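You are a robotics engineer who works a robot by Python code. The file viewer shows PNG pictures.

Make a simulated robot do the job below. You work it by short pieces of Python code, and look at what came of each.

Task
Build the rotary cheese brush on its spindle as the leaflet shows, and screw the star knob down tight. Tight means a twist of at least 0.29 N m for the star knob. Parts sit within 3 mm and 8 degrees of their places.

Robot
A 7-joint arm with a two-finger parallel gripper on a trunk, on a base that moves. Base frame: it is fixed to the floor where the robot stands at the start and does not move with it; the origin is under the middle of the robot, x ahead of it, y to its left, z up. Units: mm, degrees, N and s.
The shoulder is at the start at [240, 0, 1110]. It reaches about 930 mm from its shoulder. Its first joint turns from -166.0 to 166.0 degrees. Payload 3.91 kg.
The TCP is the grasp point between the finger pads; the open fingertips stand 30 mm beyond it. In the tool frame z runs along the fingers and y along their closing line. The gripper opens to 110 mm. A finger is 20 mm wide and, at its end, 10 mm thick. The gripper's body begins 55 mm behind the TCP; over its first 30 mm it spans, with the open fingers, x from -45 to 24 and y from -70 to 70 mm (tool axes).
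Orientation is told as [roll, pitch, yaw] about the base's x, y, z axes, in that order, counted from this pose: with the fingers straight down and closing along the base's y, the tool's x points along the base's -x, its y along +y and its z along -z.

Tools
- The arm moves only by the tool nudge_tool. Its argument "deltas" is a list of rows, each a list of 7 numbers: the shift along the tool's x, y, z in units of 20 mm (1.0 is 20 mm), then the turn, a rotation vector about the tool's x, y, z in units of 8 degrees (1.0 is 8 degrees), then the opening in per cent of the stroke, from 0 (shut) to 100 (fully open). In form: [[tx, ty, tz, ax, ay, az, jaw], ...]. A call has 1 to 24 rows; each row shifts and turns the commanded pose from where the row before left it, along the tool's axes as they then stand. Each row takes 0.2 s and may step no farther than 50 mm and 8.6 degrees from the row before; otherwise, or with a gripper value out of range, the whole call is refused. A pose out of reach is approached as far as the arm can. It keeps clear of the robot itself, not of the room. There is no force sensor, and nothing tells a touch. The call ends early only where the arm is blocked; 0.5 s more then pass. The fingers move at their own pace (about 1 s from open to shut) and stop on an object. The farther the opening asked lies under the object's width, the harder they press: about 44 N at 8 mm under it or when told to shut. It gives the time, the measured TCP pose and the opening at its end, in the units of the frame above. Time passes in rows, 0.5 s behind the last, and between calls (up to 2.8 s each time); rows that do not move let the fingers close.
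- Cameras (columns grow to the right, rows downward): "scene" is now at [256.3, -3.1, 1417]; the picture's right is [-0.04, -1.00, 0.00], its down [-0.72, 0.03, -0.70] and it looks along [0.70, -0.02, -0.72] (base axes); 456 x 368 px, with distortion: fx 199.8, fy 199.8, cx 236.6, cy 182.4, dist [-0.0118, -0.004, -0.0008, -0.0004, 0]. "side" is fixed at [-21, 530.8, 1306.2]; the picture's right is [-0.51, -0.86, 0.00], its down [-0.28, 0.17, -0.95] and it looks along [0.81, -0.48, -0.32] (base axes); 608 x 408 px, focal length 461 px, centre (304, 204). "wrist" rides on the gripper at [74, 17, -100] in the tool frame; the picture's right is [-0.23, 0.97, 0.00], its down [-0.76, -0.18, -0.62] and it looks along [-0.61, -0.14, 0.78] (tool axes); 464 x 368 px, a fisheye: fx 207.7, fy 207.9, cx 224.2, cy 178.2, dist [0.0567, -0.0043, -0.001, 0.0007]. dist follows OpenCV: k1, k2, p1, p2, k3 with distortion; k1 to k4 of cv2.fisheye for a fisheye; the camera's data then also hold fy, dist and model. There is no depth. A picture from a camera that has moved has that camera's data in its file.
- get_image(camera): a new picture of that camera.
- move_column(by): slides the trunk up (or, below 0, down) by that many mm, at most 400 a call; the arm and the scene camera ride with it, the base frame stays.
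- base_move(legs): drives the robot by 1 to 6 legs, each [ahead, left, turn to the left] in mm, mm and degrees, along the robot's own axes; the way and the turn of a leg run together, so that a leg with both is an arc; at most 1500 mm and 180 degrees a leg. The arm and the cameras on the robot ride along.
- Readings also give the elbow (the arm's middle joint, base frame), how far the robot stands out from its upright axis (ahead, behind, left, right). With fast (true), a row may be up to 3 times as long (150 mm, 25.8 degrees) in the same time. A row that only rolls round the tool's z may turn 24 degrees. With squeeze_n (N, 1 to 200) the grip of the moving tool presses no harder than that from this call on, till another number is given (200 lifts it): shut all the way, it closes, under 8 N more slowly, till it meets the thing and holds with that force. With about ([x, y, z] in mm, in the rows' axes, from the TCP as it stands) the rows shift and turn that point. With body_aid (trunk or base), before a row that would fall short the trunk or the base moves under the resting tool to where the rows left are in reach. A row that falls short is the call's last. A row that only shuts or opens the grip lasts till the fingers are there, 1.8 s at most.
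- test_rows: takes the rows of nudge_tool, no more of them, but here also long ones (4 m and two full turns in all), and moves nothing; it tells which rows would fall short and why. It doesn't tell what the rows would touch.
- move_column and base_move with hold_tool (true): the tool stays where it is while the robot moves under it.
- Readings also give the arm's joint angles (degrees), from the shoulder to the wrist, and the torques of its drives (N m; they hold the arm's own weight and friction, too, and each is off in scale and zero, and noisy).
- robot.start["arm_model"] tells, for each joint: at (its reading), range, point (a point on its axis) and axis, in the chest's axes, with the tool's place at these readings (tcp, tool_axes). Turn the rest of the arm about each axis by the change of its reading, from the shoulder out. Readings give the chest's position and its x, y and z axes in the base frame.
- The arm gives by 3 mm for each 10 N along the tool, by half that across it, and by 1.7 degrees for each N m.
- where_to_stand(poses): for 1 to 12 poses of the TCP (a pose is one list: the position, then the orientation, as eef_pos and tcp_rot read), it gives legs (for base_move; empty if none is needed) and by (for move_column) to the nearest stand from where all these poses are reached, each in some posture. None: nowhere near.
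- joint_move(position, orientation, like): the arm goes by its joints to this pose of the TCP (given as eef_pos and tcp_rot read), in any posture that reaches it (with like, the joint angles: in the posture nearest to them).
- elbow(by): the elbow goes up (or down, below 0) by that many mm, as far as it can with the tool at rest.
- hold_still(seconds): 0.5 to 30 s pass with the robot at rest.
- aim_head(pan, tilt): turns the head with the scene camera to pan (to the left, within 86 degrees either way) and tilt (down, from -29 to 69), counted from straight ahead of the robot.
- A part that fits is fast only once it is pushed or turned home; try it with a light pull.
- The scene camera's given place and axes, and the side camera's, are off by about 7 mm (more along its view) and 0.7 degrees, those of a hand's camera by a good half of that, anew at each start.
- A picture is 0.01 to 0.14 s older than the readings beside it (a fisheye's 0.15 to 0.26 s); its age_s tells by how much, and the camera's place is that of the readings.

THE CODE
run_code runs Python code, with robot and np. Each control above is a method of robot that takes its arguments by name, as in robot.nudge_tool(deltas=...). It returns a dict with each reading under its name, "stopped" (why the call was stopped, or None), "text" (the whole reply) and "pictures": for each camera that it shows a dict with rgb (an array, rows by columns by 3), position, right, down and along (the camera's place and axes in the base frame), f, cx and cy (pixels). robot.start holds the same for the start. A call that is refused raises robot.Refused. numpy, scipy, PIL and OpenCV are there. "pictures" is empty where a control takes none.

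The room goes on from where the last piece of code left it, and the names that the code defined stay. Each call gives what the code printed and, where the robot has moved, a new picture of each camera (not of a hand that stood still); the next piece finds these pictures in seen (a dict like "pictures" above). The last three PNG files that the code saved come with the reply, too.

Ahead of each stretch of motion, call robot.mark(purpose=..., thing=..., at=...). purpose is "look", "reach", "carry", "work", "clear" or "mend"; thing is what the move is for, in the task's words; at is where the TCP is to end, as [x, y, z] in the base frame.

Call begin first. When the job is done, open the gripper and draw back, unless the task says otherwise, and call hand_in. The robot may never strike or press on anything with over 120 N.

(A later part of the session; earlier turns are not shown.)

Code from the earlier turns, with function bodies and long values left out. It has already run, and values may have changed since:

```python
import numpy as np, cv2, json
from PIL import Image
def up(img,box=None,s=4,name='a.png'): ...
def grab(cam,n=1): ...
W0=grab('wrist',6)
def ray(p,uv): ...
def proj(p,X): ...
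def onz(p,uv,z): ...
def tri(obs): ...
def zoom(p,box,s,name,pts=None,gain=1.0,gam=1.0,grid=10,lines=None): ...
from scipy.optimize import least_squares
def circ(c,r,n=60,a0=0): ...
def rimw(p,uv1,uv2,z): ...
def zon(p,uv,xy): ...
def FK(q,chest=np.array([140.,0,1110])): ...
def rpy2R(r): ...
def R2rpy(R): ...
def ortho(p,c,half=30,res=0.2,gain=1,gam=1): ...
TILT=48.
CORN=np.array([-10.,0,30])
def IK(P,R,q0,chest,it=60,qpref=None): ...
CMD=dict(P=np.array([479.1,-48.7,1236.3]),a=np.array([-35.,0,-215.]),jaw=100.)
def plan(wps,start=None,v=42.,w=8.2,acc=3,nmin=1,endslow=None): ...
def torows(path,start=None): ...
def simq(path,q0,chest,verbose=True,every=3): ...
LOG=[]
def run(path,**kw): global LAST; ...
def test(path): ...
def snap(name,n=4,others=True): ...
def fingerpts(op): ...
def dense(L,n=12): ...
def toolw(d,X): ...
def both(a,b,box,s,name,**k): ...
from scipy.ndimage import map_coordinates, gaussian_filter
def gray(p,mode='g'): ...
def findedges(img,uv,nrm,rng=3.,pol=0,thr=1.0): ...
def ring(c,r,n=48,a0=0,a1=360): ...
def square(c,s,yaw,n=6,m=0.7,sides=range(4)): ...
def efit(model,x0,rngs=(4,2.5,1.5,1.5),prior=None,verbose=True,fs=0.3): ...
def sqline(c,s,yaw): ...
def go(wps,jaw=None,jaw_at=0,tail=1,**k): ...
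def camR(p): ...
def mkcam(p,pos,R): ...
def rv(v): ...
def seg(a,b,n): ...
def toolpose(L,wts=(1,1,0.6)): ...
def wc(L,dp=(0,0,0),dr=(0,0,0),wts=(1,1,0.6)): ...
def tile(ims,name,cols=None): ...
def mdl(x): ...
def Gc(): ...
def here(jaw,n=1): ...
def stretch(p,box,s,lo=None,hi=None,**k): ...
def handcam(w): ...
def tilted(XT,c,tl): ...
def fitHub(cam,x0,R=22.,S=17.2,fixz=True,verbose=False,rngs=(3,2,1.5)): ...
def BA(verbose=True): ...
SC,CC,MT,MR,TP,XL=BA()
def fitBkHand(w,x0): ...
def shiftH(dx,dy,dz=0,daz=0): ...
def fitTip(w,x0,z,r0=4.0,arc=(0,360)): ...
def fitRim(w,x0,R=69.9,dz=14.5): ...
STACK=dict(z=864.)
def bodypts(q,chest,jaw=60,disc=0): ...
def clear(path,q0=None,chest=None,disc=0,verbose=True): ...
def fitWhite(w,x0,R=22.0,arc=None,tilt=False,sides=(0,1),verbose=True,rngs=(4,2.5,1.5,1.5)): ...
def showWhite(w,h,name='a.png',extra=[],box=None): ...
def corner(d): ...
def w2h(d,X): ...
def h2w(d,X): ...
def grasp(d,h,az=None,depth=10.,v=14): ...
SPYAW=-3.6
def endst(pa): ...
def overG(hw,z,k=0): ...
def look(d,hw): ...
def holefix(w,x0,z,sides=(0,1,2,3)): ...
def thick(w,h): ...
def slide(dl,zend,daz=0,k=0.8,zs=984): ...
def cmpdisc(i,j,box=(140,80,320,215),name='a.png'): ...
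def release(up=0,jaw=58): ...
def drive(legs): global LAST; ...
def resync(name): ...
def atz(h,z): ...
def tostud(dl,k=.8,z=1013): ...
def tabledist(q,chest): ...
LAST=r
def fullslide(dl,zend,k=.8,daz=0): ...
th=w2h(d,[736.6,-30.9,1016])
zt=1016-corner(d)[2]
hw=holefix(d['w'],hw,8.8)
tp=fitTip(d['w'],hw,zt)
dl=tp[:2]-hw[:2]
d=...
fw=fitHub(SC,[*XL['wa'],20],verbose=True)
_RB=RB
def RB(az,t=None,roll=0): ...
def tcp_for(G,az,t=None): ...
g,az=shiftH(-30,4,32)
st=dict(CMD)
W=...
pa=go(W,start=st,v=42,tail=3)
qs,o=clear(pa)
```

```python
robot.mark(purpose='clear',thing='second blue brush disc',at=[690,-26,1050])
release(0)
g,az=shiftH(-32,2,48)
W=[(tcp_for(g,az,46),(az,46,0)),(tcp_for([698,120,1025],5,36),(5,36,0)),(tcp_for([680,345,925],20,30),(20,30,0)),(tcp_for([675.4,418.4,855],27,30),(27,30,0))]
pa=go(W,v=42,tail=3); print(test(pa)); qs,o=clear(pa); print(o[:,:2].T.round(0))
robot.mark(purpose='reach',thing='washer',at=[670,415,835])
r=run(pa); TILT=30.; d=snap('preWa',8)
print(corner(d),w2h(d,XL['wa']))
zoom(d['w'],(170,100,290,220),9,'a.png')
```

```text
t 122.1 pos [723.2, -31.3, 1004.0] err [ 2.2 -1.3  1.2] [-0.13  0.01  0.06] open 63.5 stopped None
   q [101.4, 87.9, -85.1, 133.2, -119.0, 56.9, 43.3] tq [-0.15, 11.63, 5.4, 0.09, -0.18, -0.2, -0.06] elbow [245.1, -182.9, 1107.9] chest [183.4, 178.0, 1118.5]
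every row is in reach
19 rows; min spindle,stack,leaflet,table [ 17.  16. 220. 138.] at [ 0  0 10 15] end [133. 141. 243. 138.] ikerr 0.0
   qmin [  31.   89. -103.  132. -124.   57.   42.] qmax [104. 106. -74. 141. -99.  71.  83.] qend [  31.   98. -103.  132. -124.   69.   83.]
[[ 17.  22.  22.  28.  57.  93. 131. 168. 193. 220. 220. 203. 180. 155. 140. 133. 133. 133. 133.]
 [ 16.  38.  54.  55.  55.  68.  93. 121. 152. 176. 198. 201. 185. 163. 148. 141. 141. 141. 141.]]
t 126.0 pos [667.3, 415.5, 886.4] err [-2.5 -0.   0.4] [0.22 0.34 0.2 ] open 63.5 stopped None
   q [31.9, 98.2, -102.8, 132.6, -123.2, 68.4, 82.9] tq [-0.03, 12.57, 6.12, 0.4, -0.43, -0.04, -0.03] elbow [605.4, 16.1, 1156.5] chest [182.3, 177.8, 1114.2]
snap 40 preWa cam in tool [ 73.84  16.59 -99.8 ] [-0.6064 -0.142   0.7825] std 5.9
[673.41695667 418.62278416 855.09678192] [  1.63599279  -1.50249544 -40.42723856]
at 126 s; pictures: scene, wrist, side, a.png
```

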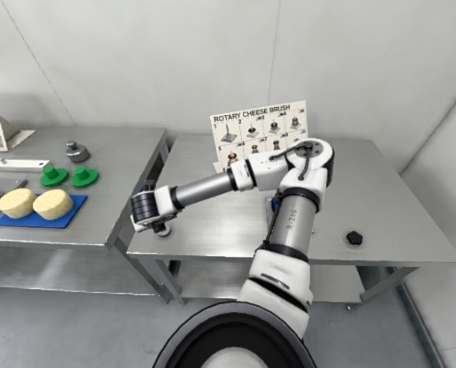

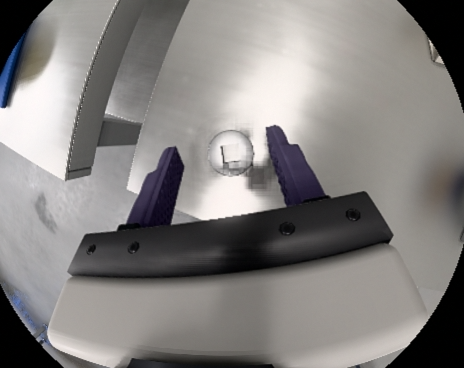

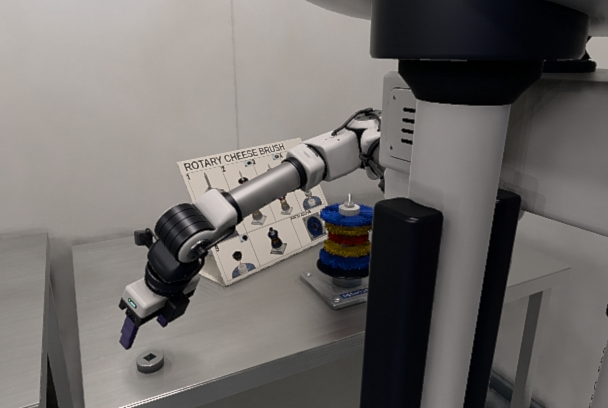

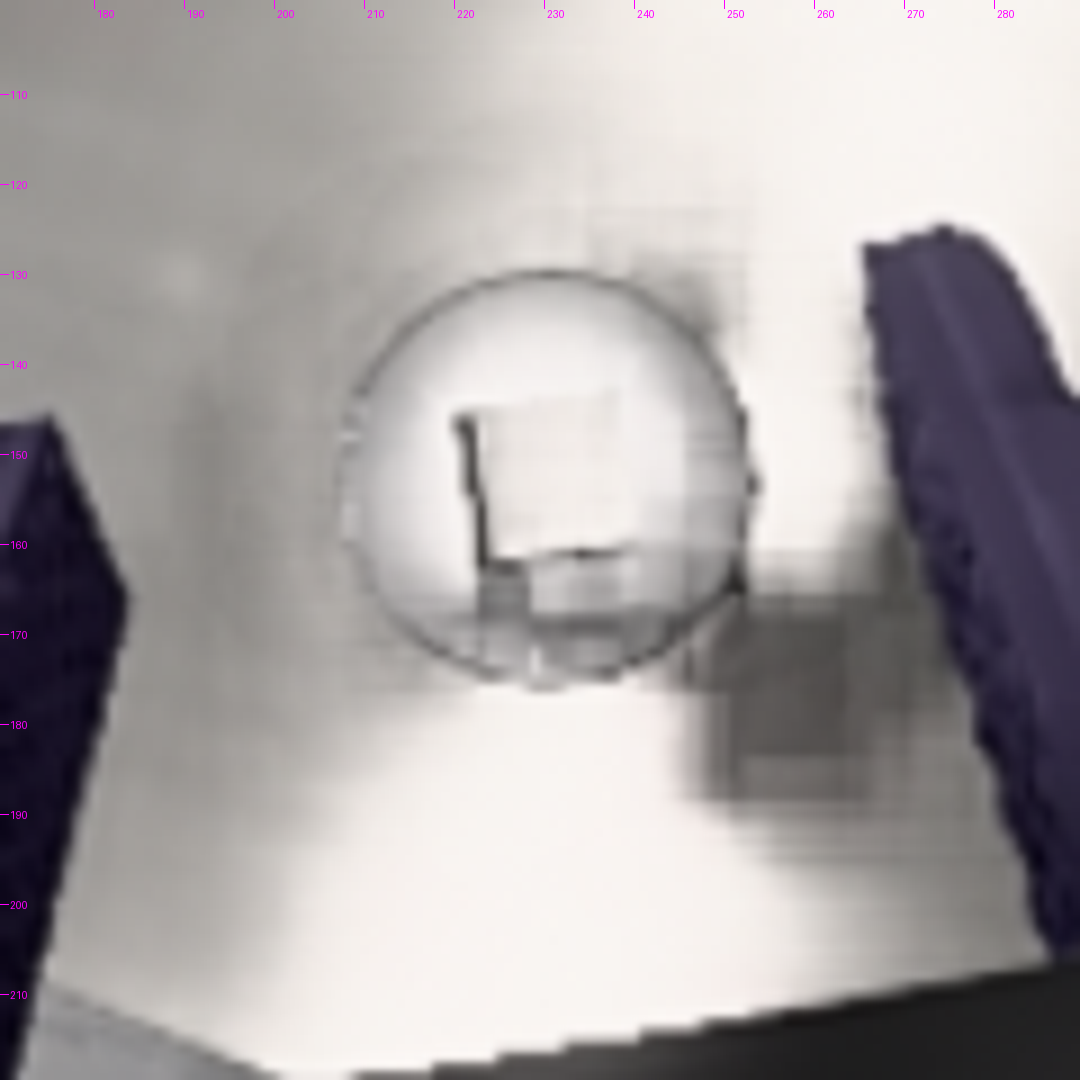

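```python
hc=handcam(W0); zw=814.7-corner(d)[2]; G=-gray(d['w'])
c0=onz(hc,(230.0,152.3),zw)[0]; print(c0)
q=onz(hc,[(220.2,145.5),(222.6,162.5),(238,142.5),(240.5,159.8)],zw); print(q.round(1))
yaws=[np.degrees(np.arctan2(*(q[0]-q[1])[1::-1])),np.degrees(np.arctan2(*(q[0]-q[2])[1::-1]))-90,np.degrees(np.arctan2(*(q[1]-q[3])[1::-1]))-90]; print(yaws)
h=np.r_[c0,np.mean(yaws),17]; showWhite(d['w'],h)
pa=grasp(d,h,depth=11); print(test(pa)); clear(pa)
if abs(h[3])<8:
    r=run(pa); d=snap('gripWa',8); print(corner(d))
    zoom(d['w'],(170,100,290,220),9,'b.png')
```

```text
[  3.15001993  -0.75386934 -40.39678192]
[[ 11.2   7.  -40.4]
 [ -4.9   8.  -40.4]
 [ 10.7  -9.8 -40.4]
 [ -5.6  -9.  -40.4]]
[np.float64(-3.4007258873809163), np.float64(-1.772729968966928), np.float64(-2.240726157369892)]
hub [676.4 419.5 814.7] off [-2.   0.2  0.1] target [677.2 419.4 803.7] 24.52860599542742
every row is in reach
8 rows; min spindle,stack,leaflet,table [109. 109. 235.  87.] at [7 7 5 7] end [109. 109. 239.  87.] ikerr 0.0
   qmin [  29.   93. -109.  130. -132.   69.   84.] qmax [  31.   98. -104.  132. -124.   69.   88.] qend [  29.   93. -109.  130. -132.   69.   88.]
t 128.6 pos [670.5, 416.8, 835.3] err [-0.9  0.   0.7] [ 0.15  0.29 -0.08] open 42.8 stopped None
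   q [29.7, 93.0, -109.1, 130.0, -131.4, 69.0, 87.2] tq [-0.43, 12.4, 5.88, 1.38, -0.49, 0.0, 0.0] elbow [609.8, 28.6, 1120.7] chest [182.3, 177.8, 1114.2]
snap 41 gripWa cam in tool [  74.09   17.48 -100.56] [-0.6078 -0.1419  0.7813] std 4.5
[676.44433346 419.26688341 804.2386749 ]
at 129 s; pictures: scene, wrist, side, a.png, b.png
```

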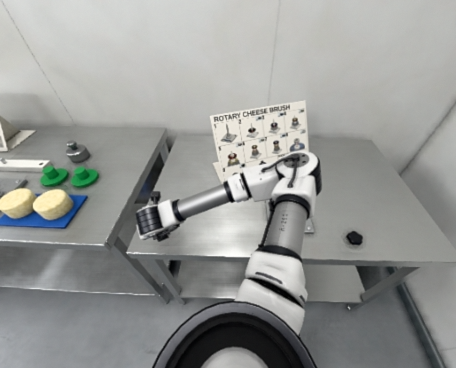

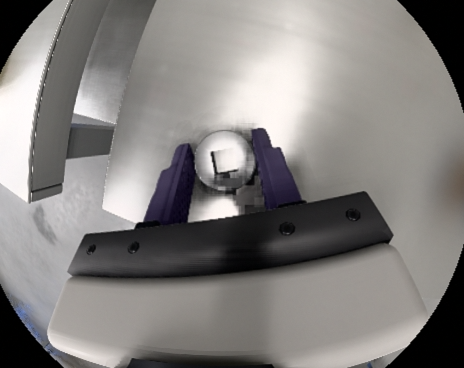

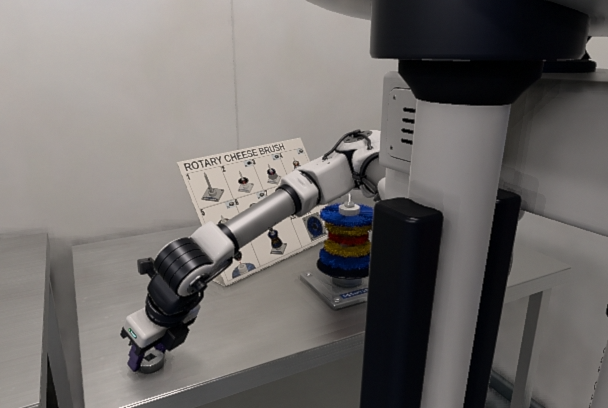

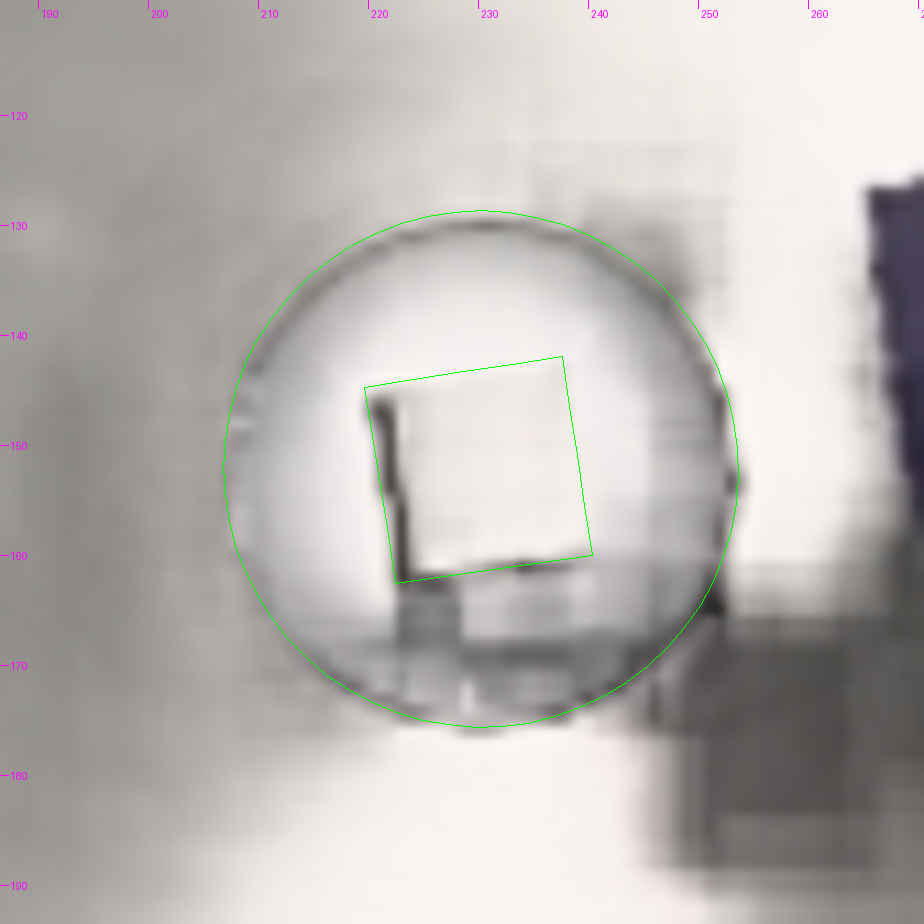

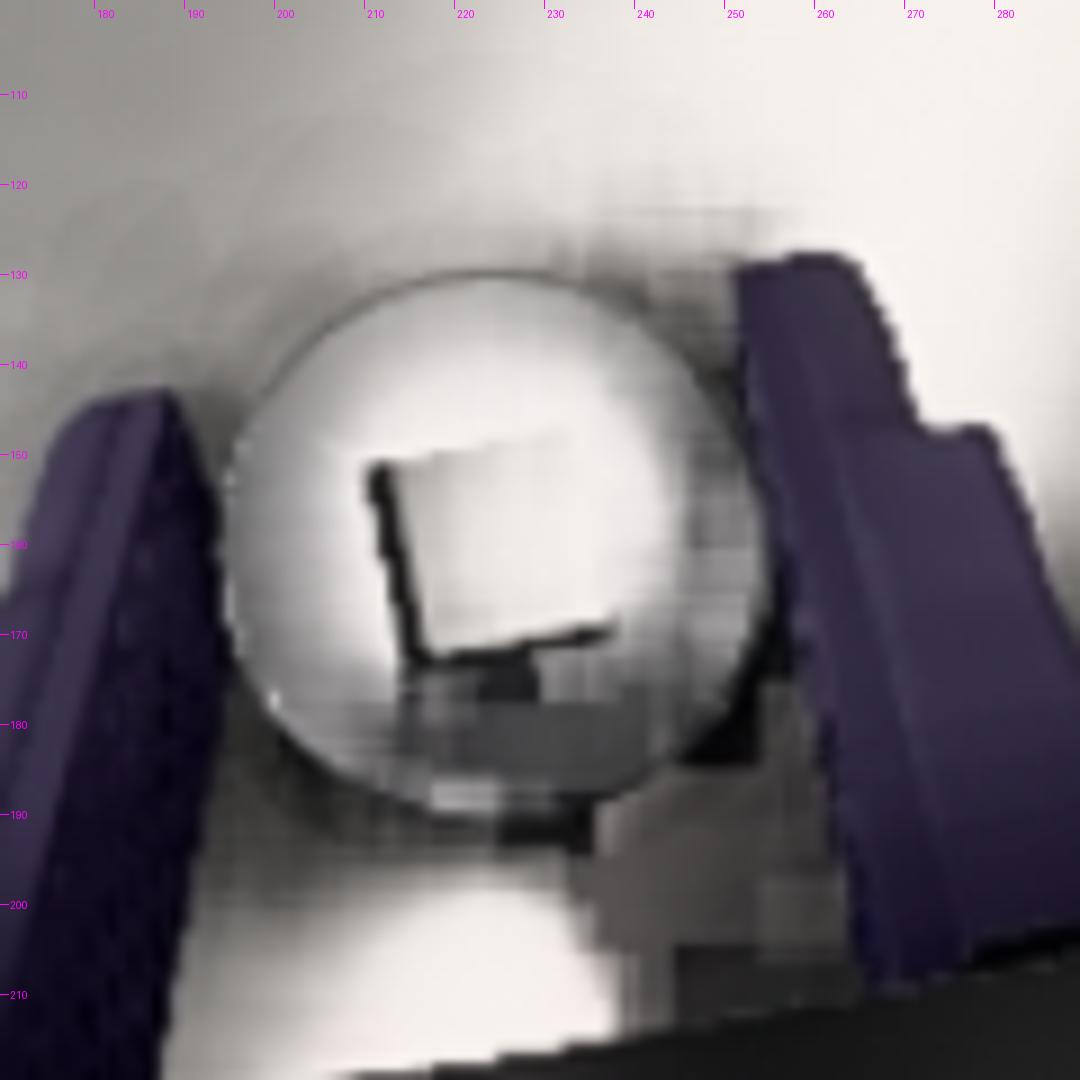

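```python
hw=np.r_[onz(hc,(224.3,160.1),10.3)[0],1.0,17]; print(hw); g=Gc(); HOLE=np.array([736.8,-30.6]); gB,az=overG(hw,1028)
pa=go([(g+[0,-2,35],CMD['a'][0]),([700,230,985],12),([732,25,1042],az),(gB,az)],v=44,tail=3,endslow=4); print(test(pa)); qs,o=clear(pa,disc=23); print(o[:,:2].T.round(0))
robot.mark(purpose='carry',thing='washer',at=[730,-30,1022])
r=run(pa); d=snap('overWa',8); print(corner(d),Gc())
zt=1016-corner(d)[2]; th=w2h(d,[736.6,-30.9,1016]); print(th)
showWhite(d['w'],hw,extra=[proj(hc,circ(th,4.1))])
```

```text
[-0.30179763 -0.40227594 10.3         1.         17.        ]
every row is in reach
19 rows; min spindle,stack,leaflet,table [ -1.  42. 210. 100.] at [15 15  7  0] end [ -1.  42. 258. 254.] ikerr 0.0
   qmin [  30.   94. -107.  121. -130.   69.   37.] qmax [ 92. 107. -75. 139. -90.  72.  87.] qend [ 92. 102. -77. 121. -91.  70.  37.]
[[113. 126. 149. 176. 201. 218. 215. 184. 157. 135. 108.  69.  32.   8.   2.  -1.  -1.  -1.  -1.]
 [114. 131. 157. 182. 199. 197. 170. 148. 131.  98.  70.  55.  56.  52.  46.  42.  42.  42.  42.]]
t 132.5 pos [730.6, -31.2, 1059.2] err [-0.2 -1.5  0.2] [-0.08  0.11 -0.05] open 42.8 stopped None
   q [92.3, 100.9, -76.5, 120.4, -91.2, 71.5, 36.9] tq [-0.56, 13.05, 7.02, -2.97, -0.34, -0.37, 0.05] elbow [304.0, -173.9, 1190.0] chest [182.4, 177.8, 1114.7]
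snap 42 overWa cam in tool [  74.2    17.11 -100.92] [-0.6073 -0.1404  0.7819] std 9.5
[ 736.87722332  -31.4645591  1028.40172856] [ 737.1330876   -30.22322369 1028.        ]
[ -0.30488059   0.56181995 -12.40120386]
at 133 s; pictures: scene, wrist, side, a.png
```

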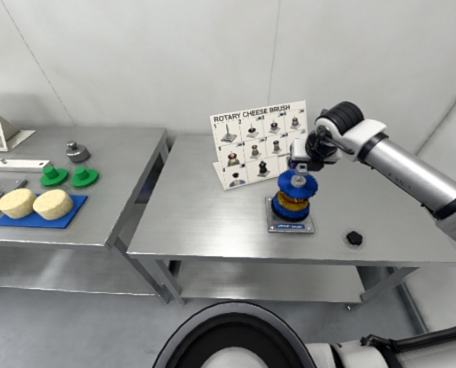

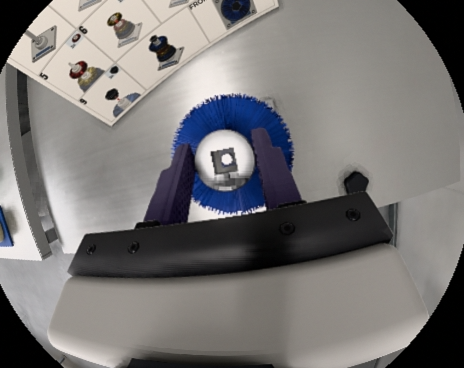

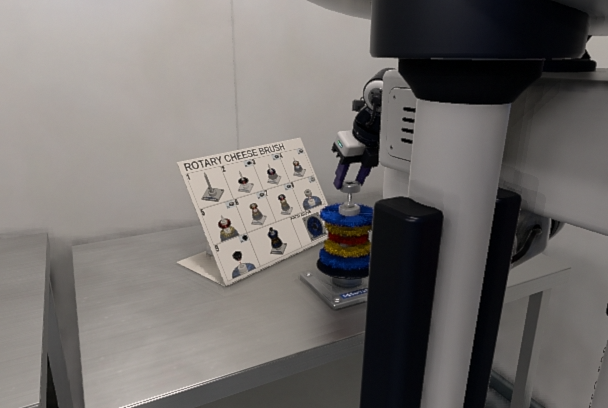

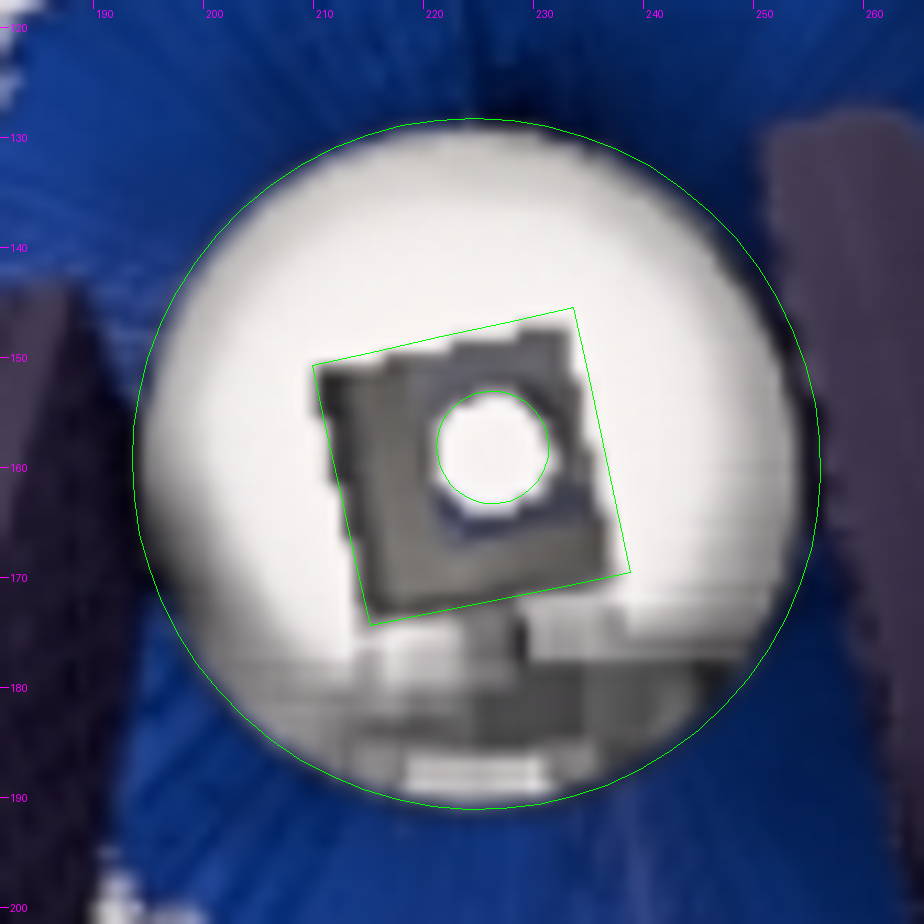

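```python
G=gray(d['w'],'min')
xr=efit(lambda x:[(hc,G,*ring(x[:3],21.7,20,-60,60),-1,1),(hc,G,*ring(x[:3],21.7,12,150,215),-1,1)],hw[:3])
hw=holefix(d['w'],hw,8.5); tp=fitTip(d['w'],th,zt); dl=tp[:2]-hw[:2]; print('delta',dl)
daz=SPYAW-hw[3]-CMD['a'][0]; print(daz)
g1,az=shiftH(.5*dl[0],.5*dl[1],-4,daz)
pa=go([(g1,az),(np.r_[g1[:2],1005],az)],v=7,acc=2,tail=3)
r=run(pa); d=snap('studWa',8); zt=1016-corner(d)[2]; print(corner(d))
hw=holefix(d['w'],hw,8.5); tp=fitTip(d['w'],hw,zt); dl=tp[:2]-hw[:2]; print('delta',dl)
showWhite(d['w'],hw,extra=[proj(hc,circ([tp[0],tp[1],zt],tp[2]))])
zoom(d['s'],(320,165,380,235),14,'b.png',gain=1.4,grid=5)
```

```text
fit [-0.48  0.25  7.98] med res [(20, 0.17), (12, 0.15)]
fit [-0.91  0.34  0.31 16.73] med res [(36, 0.19)]
fit [-0.8   0.63  4.27] med res [(36, 0.13)]
delta [0.10215592 0.29712983]
0.6863221350815212
t 134.2 pos [730.8, -30.9, 1036.6] err [-0.1 -1.3  0.6] [-0.08  0.11 -0.14] open 42.8 stopped None
   q [92.2, 99.4, -79.2, 121.5, -94.0, 69.9, 37.2] tq [-0.41, 12.81, 6.9, -2.82, -0.34, -0.38, 0.0] elbow [303.6, -174.0, 1180.4] chest [182.4, 177.8, 1114.7]
snap 43 studWa cam in tool [  73.73   15.93 -100.04] [-0.6069 -0.1431  0.7818] std 2.9
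[ 737.10497131  -30.62586649 1005.33132117]
fit [-0.83  0.33  0.42 16.69] med res [(36, 0.18)]
fit [-1.75 -0.56  4.25] med res [(36, 0.12)]
delta [-0.91996265 -0.88846497]
at 134 s; pictures: scene, wrist, side, a.png, b.png
```

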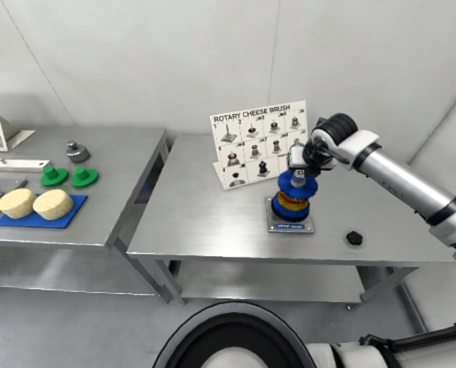

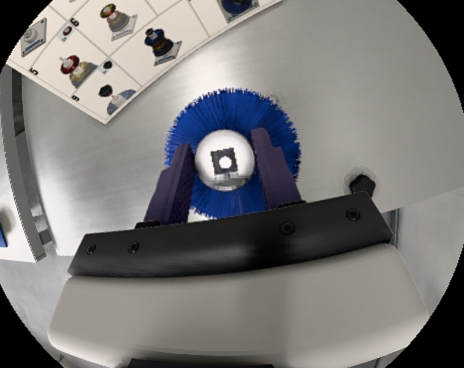

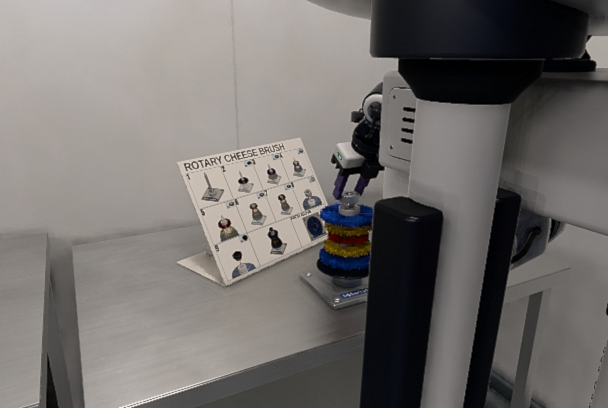

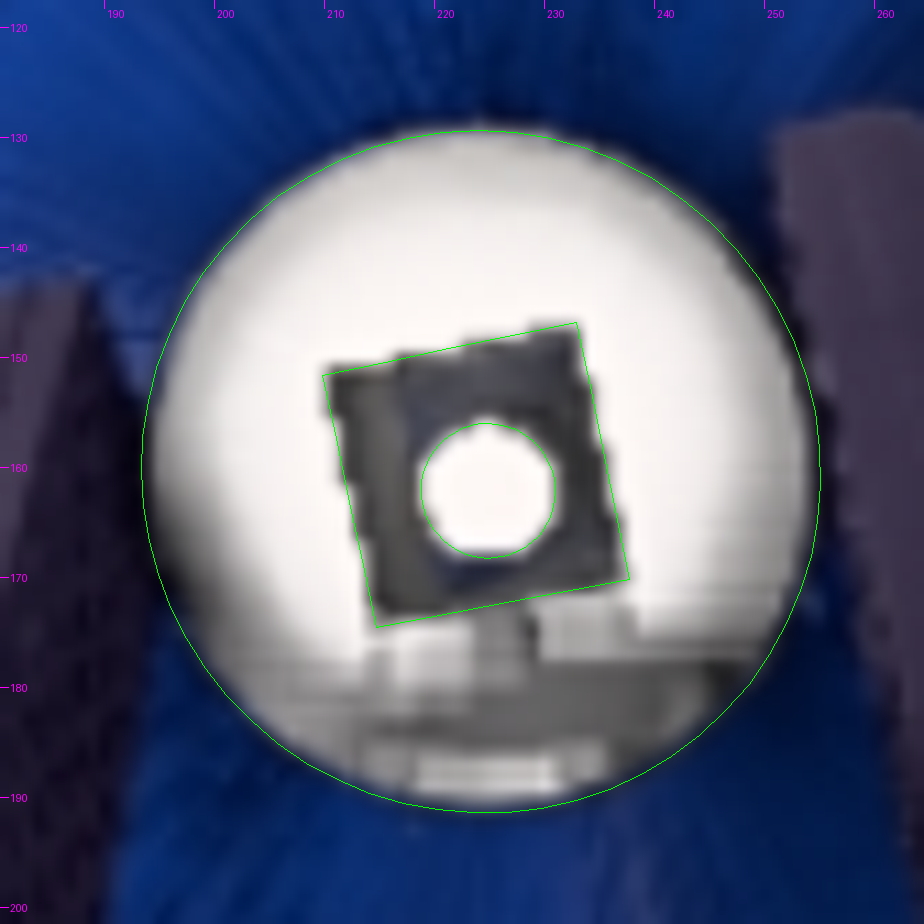

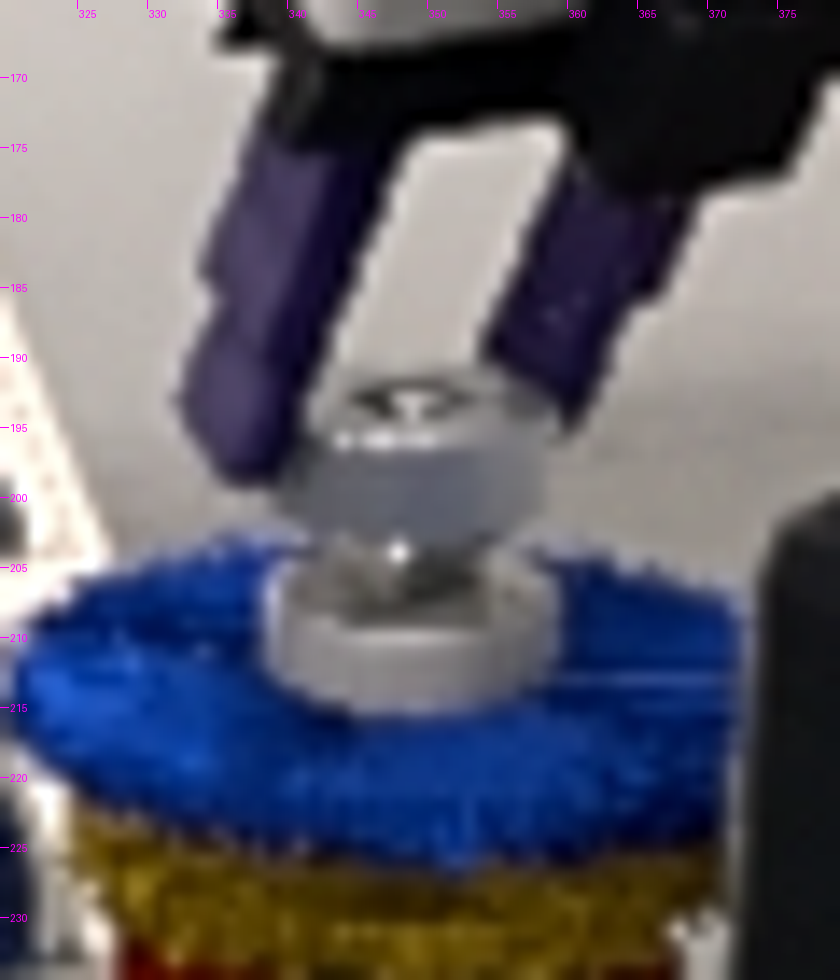

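```python
g1,az=shiftH(.6*dl[0],.6*dl[1],-2)
pa=go([(g1,az),(np.r_[g1[:2],989.5],az)],v=4,acc=1,endslow=2,tail=3)
r=run(pa); d=snap('lowWa',8); zt=1016-corner(d)[2]; print(corner(d))
hw2=holefix(d['w'],hw,8.5); tp=fitTip(d['w'],hw,zt); print('delta',tp[:2]-hw2[:2], 'tip world',h2w(d,[tp[0],tp[1],zt]))
showWhite(d['w'],hw2,extra=[proj(hc,circ([tp[0],tp[1],zt],tp[2]))])
zoom(d['s'],(320,165,380,235),14,'b.png',gain=1.4,grid=5)
tile([zoom(LOG[i]['w'],b,6,None,gain=3,grid=10) for i,b in ((23,(60,150,130,220)),(24,(28,148,98,218)),(11,(394,195,464,265)),(16,(390,190,460,260)),(34,(335,75,405,145)),(32,(315,95,385,165)))],'c.png',3)
```

```text
t 135.9 pos [730.3, -30.3, 1023.4] err [ 0.  -0.2  2.9] [-0.   -0.   -0.19] open 42.8 stopped None
   q [92.6, 98.4, -80.7, 122.2, -95.6, 68.9, 37.6] tq [-0.33, 12.21, 5.57, -1.75, -0.15, -0.11, -0.04] elbow [300.1, -180.1, 1171.9] chest [182.2, 177.9, 1114.7]
snap 44 lowWa cam in tool [  72.86   17.14 -100.89] [-0.61   -0.1425  0.7794] std 6.7
[736.00302321 -30.70399676 991.72194987]
fit [-0.84  0.36  0.32 16.71] med res [(35, 0.16)]
fit [-0.43  0.35  4.19] med res [(36, 0.16)]
delta [ 0.40787794 -0.01026515] tip world [ 735.63275746  -30.33369787 1016.00066365]
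at 136 s; pictures: scene, wrist, side, a.png, b.png, c.png
```

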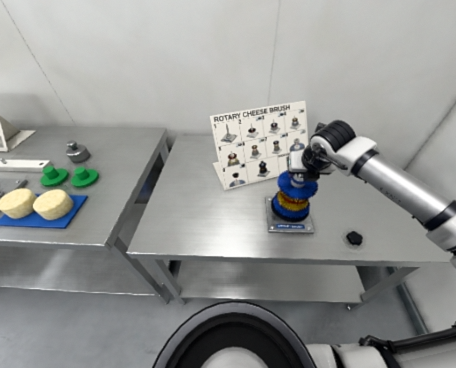

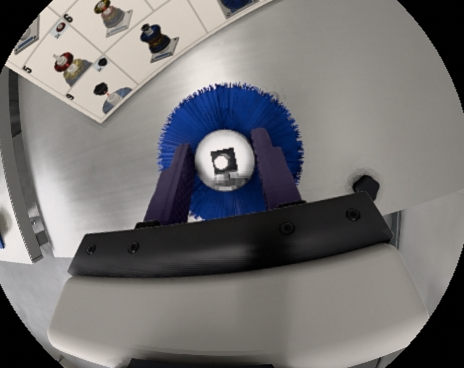

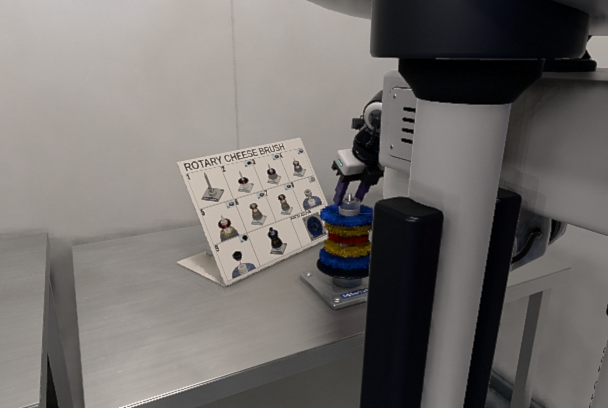

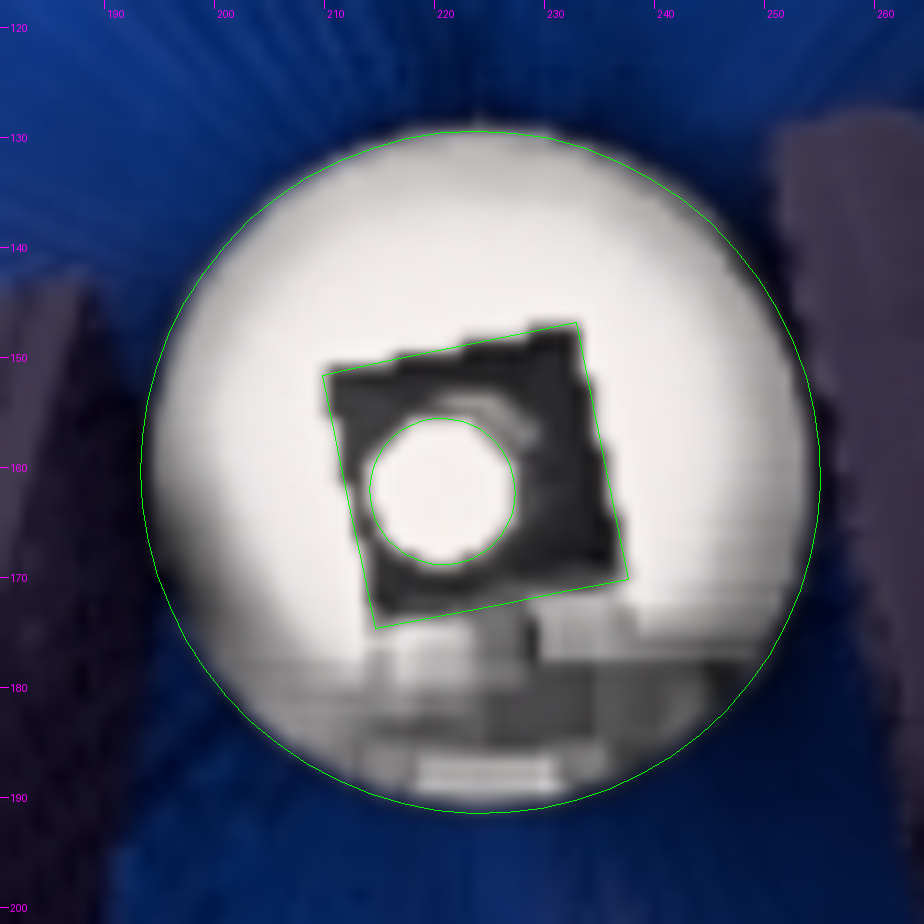

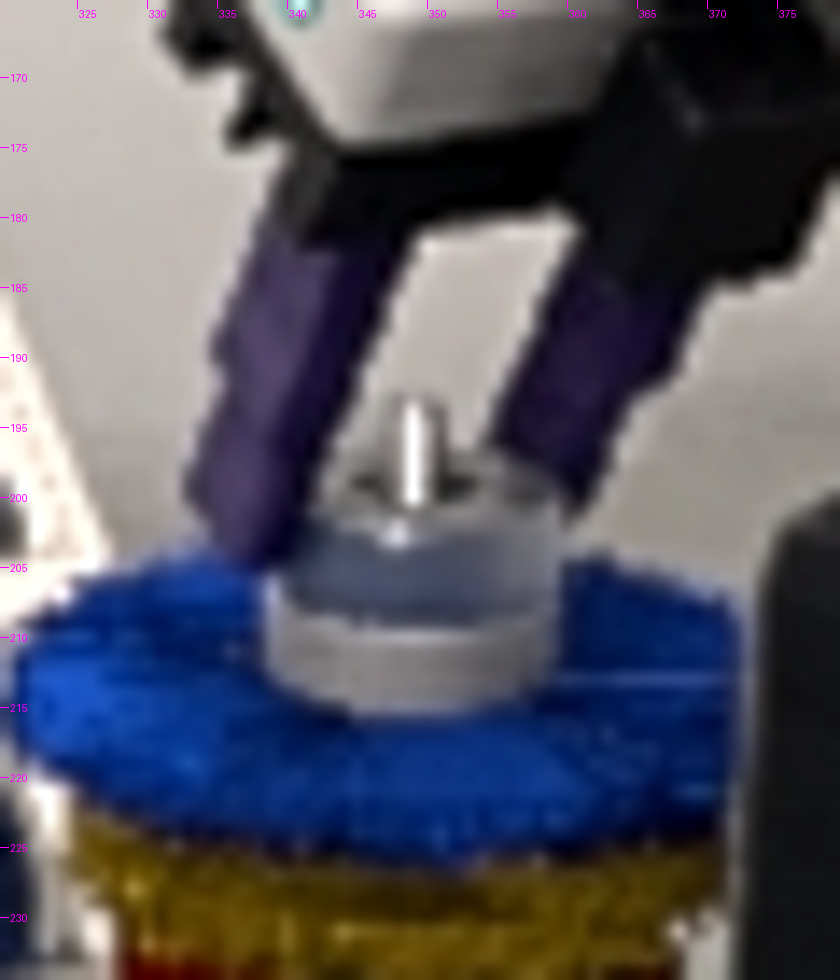

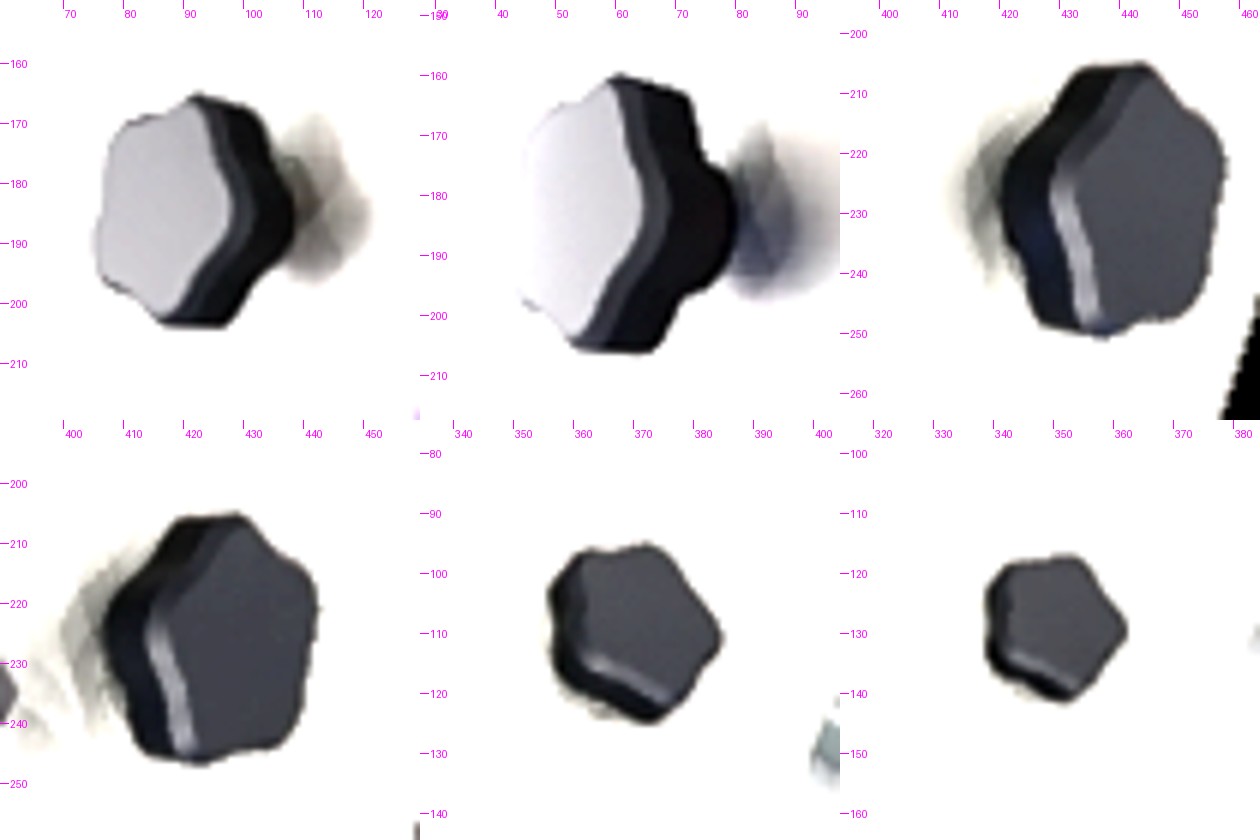

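```python
def star(c,R,A,phi,n=60,a0=0,a1=360):
    a=np.radians(np.linspace(a0,a1,n,endpoint=False)); f=lambda a:np.c_[(R+A*np.cos(5*(a-np.radians(phi))))*np.cos(a),(R+A*np.cos(5*(a-np.radians(phi))))*np.sin(a),0*a]
    X=f(a); T=f(a+1e-3)-X; return X+np.array(c),T/np.linalg.norm(T,axis=1,keepdims=True)
views=[23,24,11,16,34,32]
ims=[Image.fromarray(ortho(wc(LOG[i]),XL['knob'],40,.2,gain=3)) for i in views]; tile(ims,'a.png',3)
# silhouette fit: chamfered star prism plus boss
from scipy.spatial import ConvexHull
def knobpts(x):
    cx,cy,zt_,R,A,phi,th,rb,zb=x
    return [star([cx,cy,zt_],R-1.5,A,phi)[0],star([cx,cy,zt_-1.5],R,A,phi)[0],star([cx,cy,zt_-th/2],R,A,phi)[0],star([cx,cy,zt_-th],R,A,phi)[0]],[circ([cx,cy,zt_-th],rb),circ([cx,cy,zb],rb)]
def rend(cam,x,box,ss=6):
    m=np.zeros(((box[3]-box[1])*ss,(box[2]-box[0])*ss),np.uint8)
    for grp in knobpts(x):
        U=[(((proj(cam,X)-box[:2])+.5)*ss-.5)*16 for X in grp]
        for u in U: cv2.fillPoly(m,[u.round().astype(np.int32)],255,cv2.LINE_8,4)
        for u,v in zip(U[:-1],U[1:]):
            for k in range(len(u)): cv2.fillConvexPoly(m,np.array([u[k],u[(k+1)%len(u)],v[(k+1)%len(u)],v[k]]).round().astype(np.int32),255,cv2.LINE_8,4)
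    return gaussian_filter(cv2.resize(m,None,fx=1/ss,fy=1/ss,interpolation=cv2.INTER_AREA)/255.,.6)
cams=[wc(LOG[i]) for i in views]+[SC]; DAT=[]
for c in cams:
    u=proj(c,XL['knob']-[0,0,10])[0].astype(int); rr=int(c['f']*42/np.linalg.norm(c['position']-XL['knob']))+4
    box=np.array([max(u[0]-rr,0),u[1]-rr,min(u[0]+rr,c['rgb'].shape[1]),u[1]+rr]); g_=gray(c)[box[1]:box[3],box[0]:box[2]]; bg=np.percentile(g_,75)
    DAT.append((c,box,np.clip((bg*.72-g_)/(bg*.72-bg*.42),0,1)))
def resk(x): return np.concatenate([(rend(c,x,b)-m).ravel() for c,b,m in DAT])
best=None
for phi in (0,24,48):
    s=least_squares(resk,[617.6,-228.3,828,23,1.7,phi,14,12,799],diff_step=None,x_scale=[1,1,1,1,.5,5,1,1,1],jac=lambda x:np.stack([(resk(x+e)-resk(x-e))/(2*e.sum()) for e in np.diag([.3,.3,.3,.3,.2,2,.4,.4,.5])],1),max_nfev=12)
    print(s.x.round(1),s.cost.round(1))
    if best is None or s.cost<best.cost: best=s
KN=best.x
tile([zoom(c,tuple(b),400/(b[3]-b[1]),None,gain=2,lines=[proj(c,X) for g_ in knobpts(KN) for X in (g_[0],g_[-1])]) for c,b,m in DAT],'b.png',4)
```

```text
[ 621.3 -232.3  826.4   22.8    2.   -11.5   15.2   16.7  788.4] 590.6
[ 621.3 -232.4  826.4   22.8   -2.    24.5   15.2   16.9  788.8] 591.9
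[ 621.3 -232.4  826.4   22.8    2.    60.5   15.2   16.8  788.3] 589.6
at 136 s; pictures: a.png, b.png
```

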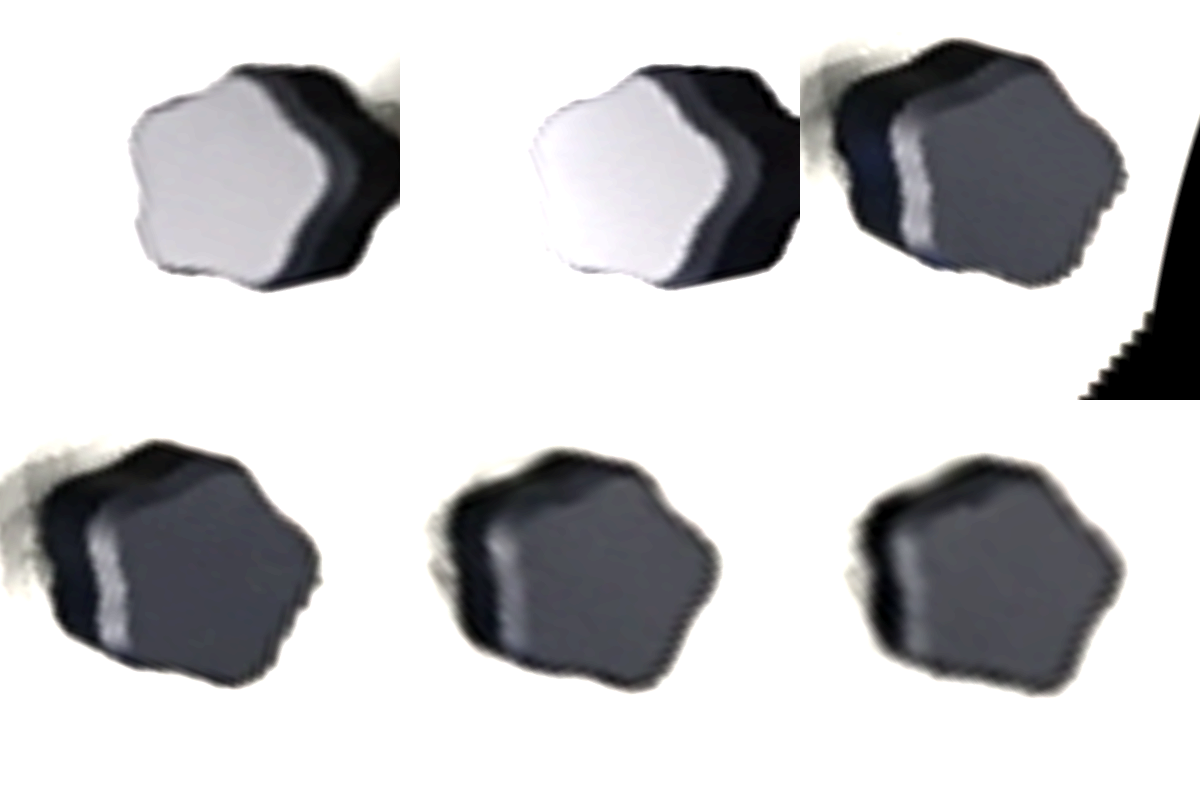

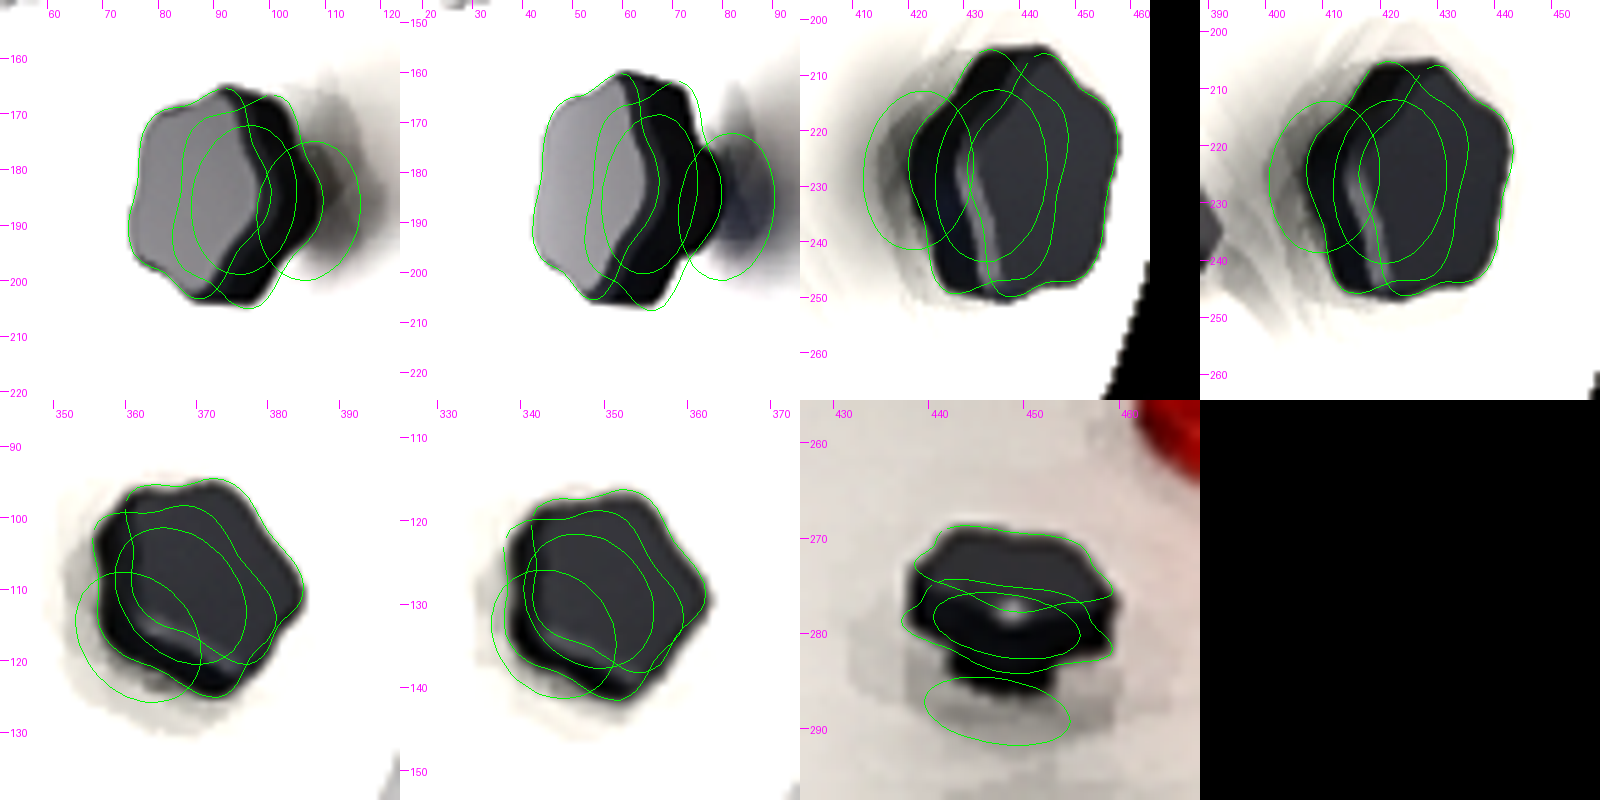

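```python
STACK['z']=987
robot.mark(purpose='clear',thing='washer',at=[722,-32,1070])
release(1.5)
g,az=shiftH(-8,-3,45); W=[(tcp_for(g,az,28),(az,28,0))]
CORN=np.array([0.,0,30]); TILT=0.
W+=[(tcp_for([675,-140,1010],45,14),(45,14,0)),(tcp_for([628,-225,925],95,2),(95,2,0)),(tcp_for([621.3,-232.3,870],114.5,0),(114.5,0,0))]
pa=go(W,v=40,w=8.4,tail=3); print(len(pa),test(pa)); qs,o=clear(pa); print(o[:,:2].T.round(0)); print([FK(q,np.array(LAST['chest position']))[2][3].round(0).tolist() for q in qs[::3]])
```

```text
t 136.8 pos [730.0, -31.7, 1022.3] err [-0.3 -1.6  0.3] [ 0.17 -0.01  0.01] open 64.0 stopped None
   q [92.6, 98.3, -80.8, 122.2, -95.7, 68.9, 37.6] tq [-0.43, 12.9, 6.51, -1.82, -0.35, -0.31, 0.08] elbow [300.1, -180.1, 1171.9] chest [182.3, 177.8, 1114.7]
21 every row is in reach
21 rows; min spindle,stack,leaflet,table [ 17.  31. 252. 168.] at [ 0  0  0 18] end [144.  93. 328. 168.] ikerr 0.0
   qmin [  92.   87.  -89.   94.  -94.   70. -117.] qmax [ 99. 101. -75. 122. -74.  98.  37.] qend [  99.   87.  -89.   96.  -93.   92. -117.]
[[ 17.  26.  22.  22.  34.  51.  71.  93. 115. 138. 132. 128. 125. 125. 127. 134. 140. 144. 144. 144. 144.]
 [ 31.  57.  60.  55.  51.  46.  47.  55.  68.  85.  99. 109. 118. 108.  99.  94.  92.  93.  93.  93.  93.]]
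[[302.0, -178.0, 1179.0], [283.0, -178.0, 1180.0], [280.0, -181.0, 1159.0], [285.0, -182.0, 1150.0], [279.0, -183.0, 1135.0], [267.0, -184.0, 1109.0], [263.0, -183.0, 1097.0]]
at 137 s; pictures: scene, wrist, side
```

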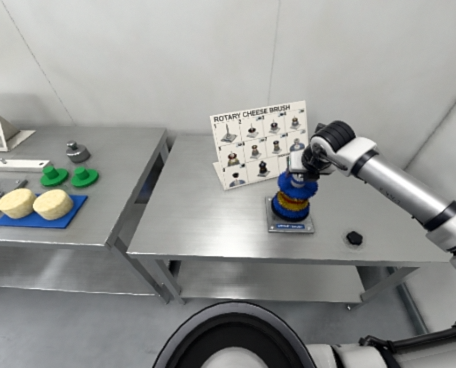

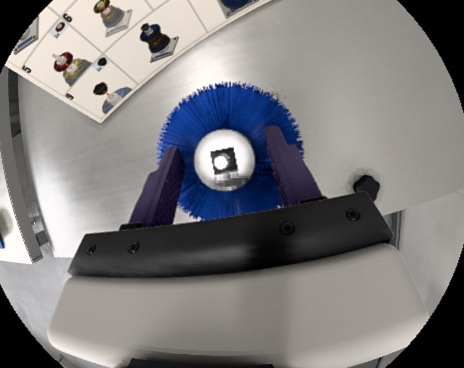

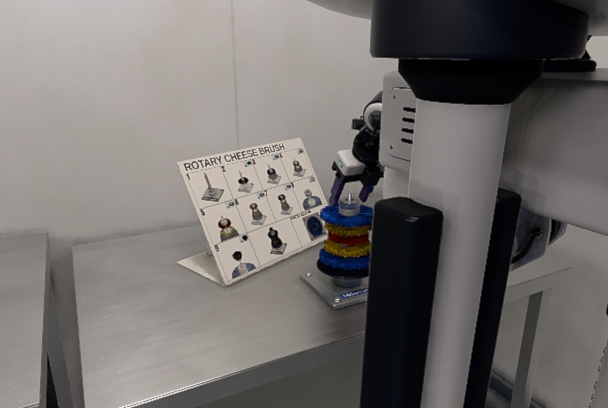

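```python
pa=go(W,v=40,w=8.4,tail=3,jaw=63,jaw_at=5)
robot.mark(purpose='reach',thing='star knob',at=[621,-232,840])
r=run(pa); d=snap('preKn',8); hc=handcam(W0)
k0=w2h(d,KN[:3]); ph=KN[5]-CMD['a'][0]; print(k0,ph)
zoom(d['w'],(170,70,290,190),9,'a.png',gain=2.5,lines=[proj(hc,star(k0,KN[3]-1.5,2,ph)[0]),proj(hc,star(k0-[0,0,14],KN[3],2,ph)[0])])
zoom(d['s'],(320,165,380,235),12,'b.png',gain=1.4,grid=5)
```

```text
t 141.1 pos [621.7, -233.3, 899.4] err [ 0.4 -1.  -0.6] [-0.04  0.09  0.2 ] open 69.0 stopped None
   q [98.7, 87.5, -89.1, 96.2, -92.4, 91.2, -117.1] tq [-0.15, 16.39, 6.88, 0.7, 0.06, 0.05, 0.07] elbow [263.2, -181.5, 1100.6] chest [182.3, 177.8, 1114.7]
snap 45 preKn cam in tool [  75.45   16.7  -101.93] [-0.6063 -0.1419  0.7824] std 2.0
[  0.17482943  -0.22983648 -43.76452267] -54.01317211403335
at 141 s; pictures: scene, wrist, side, a.png, b.png
```

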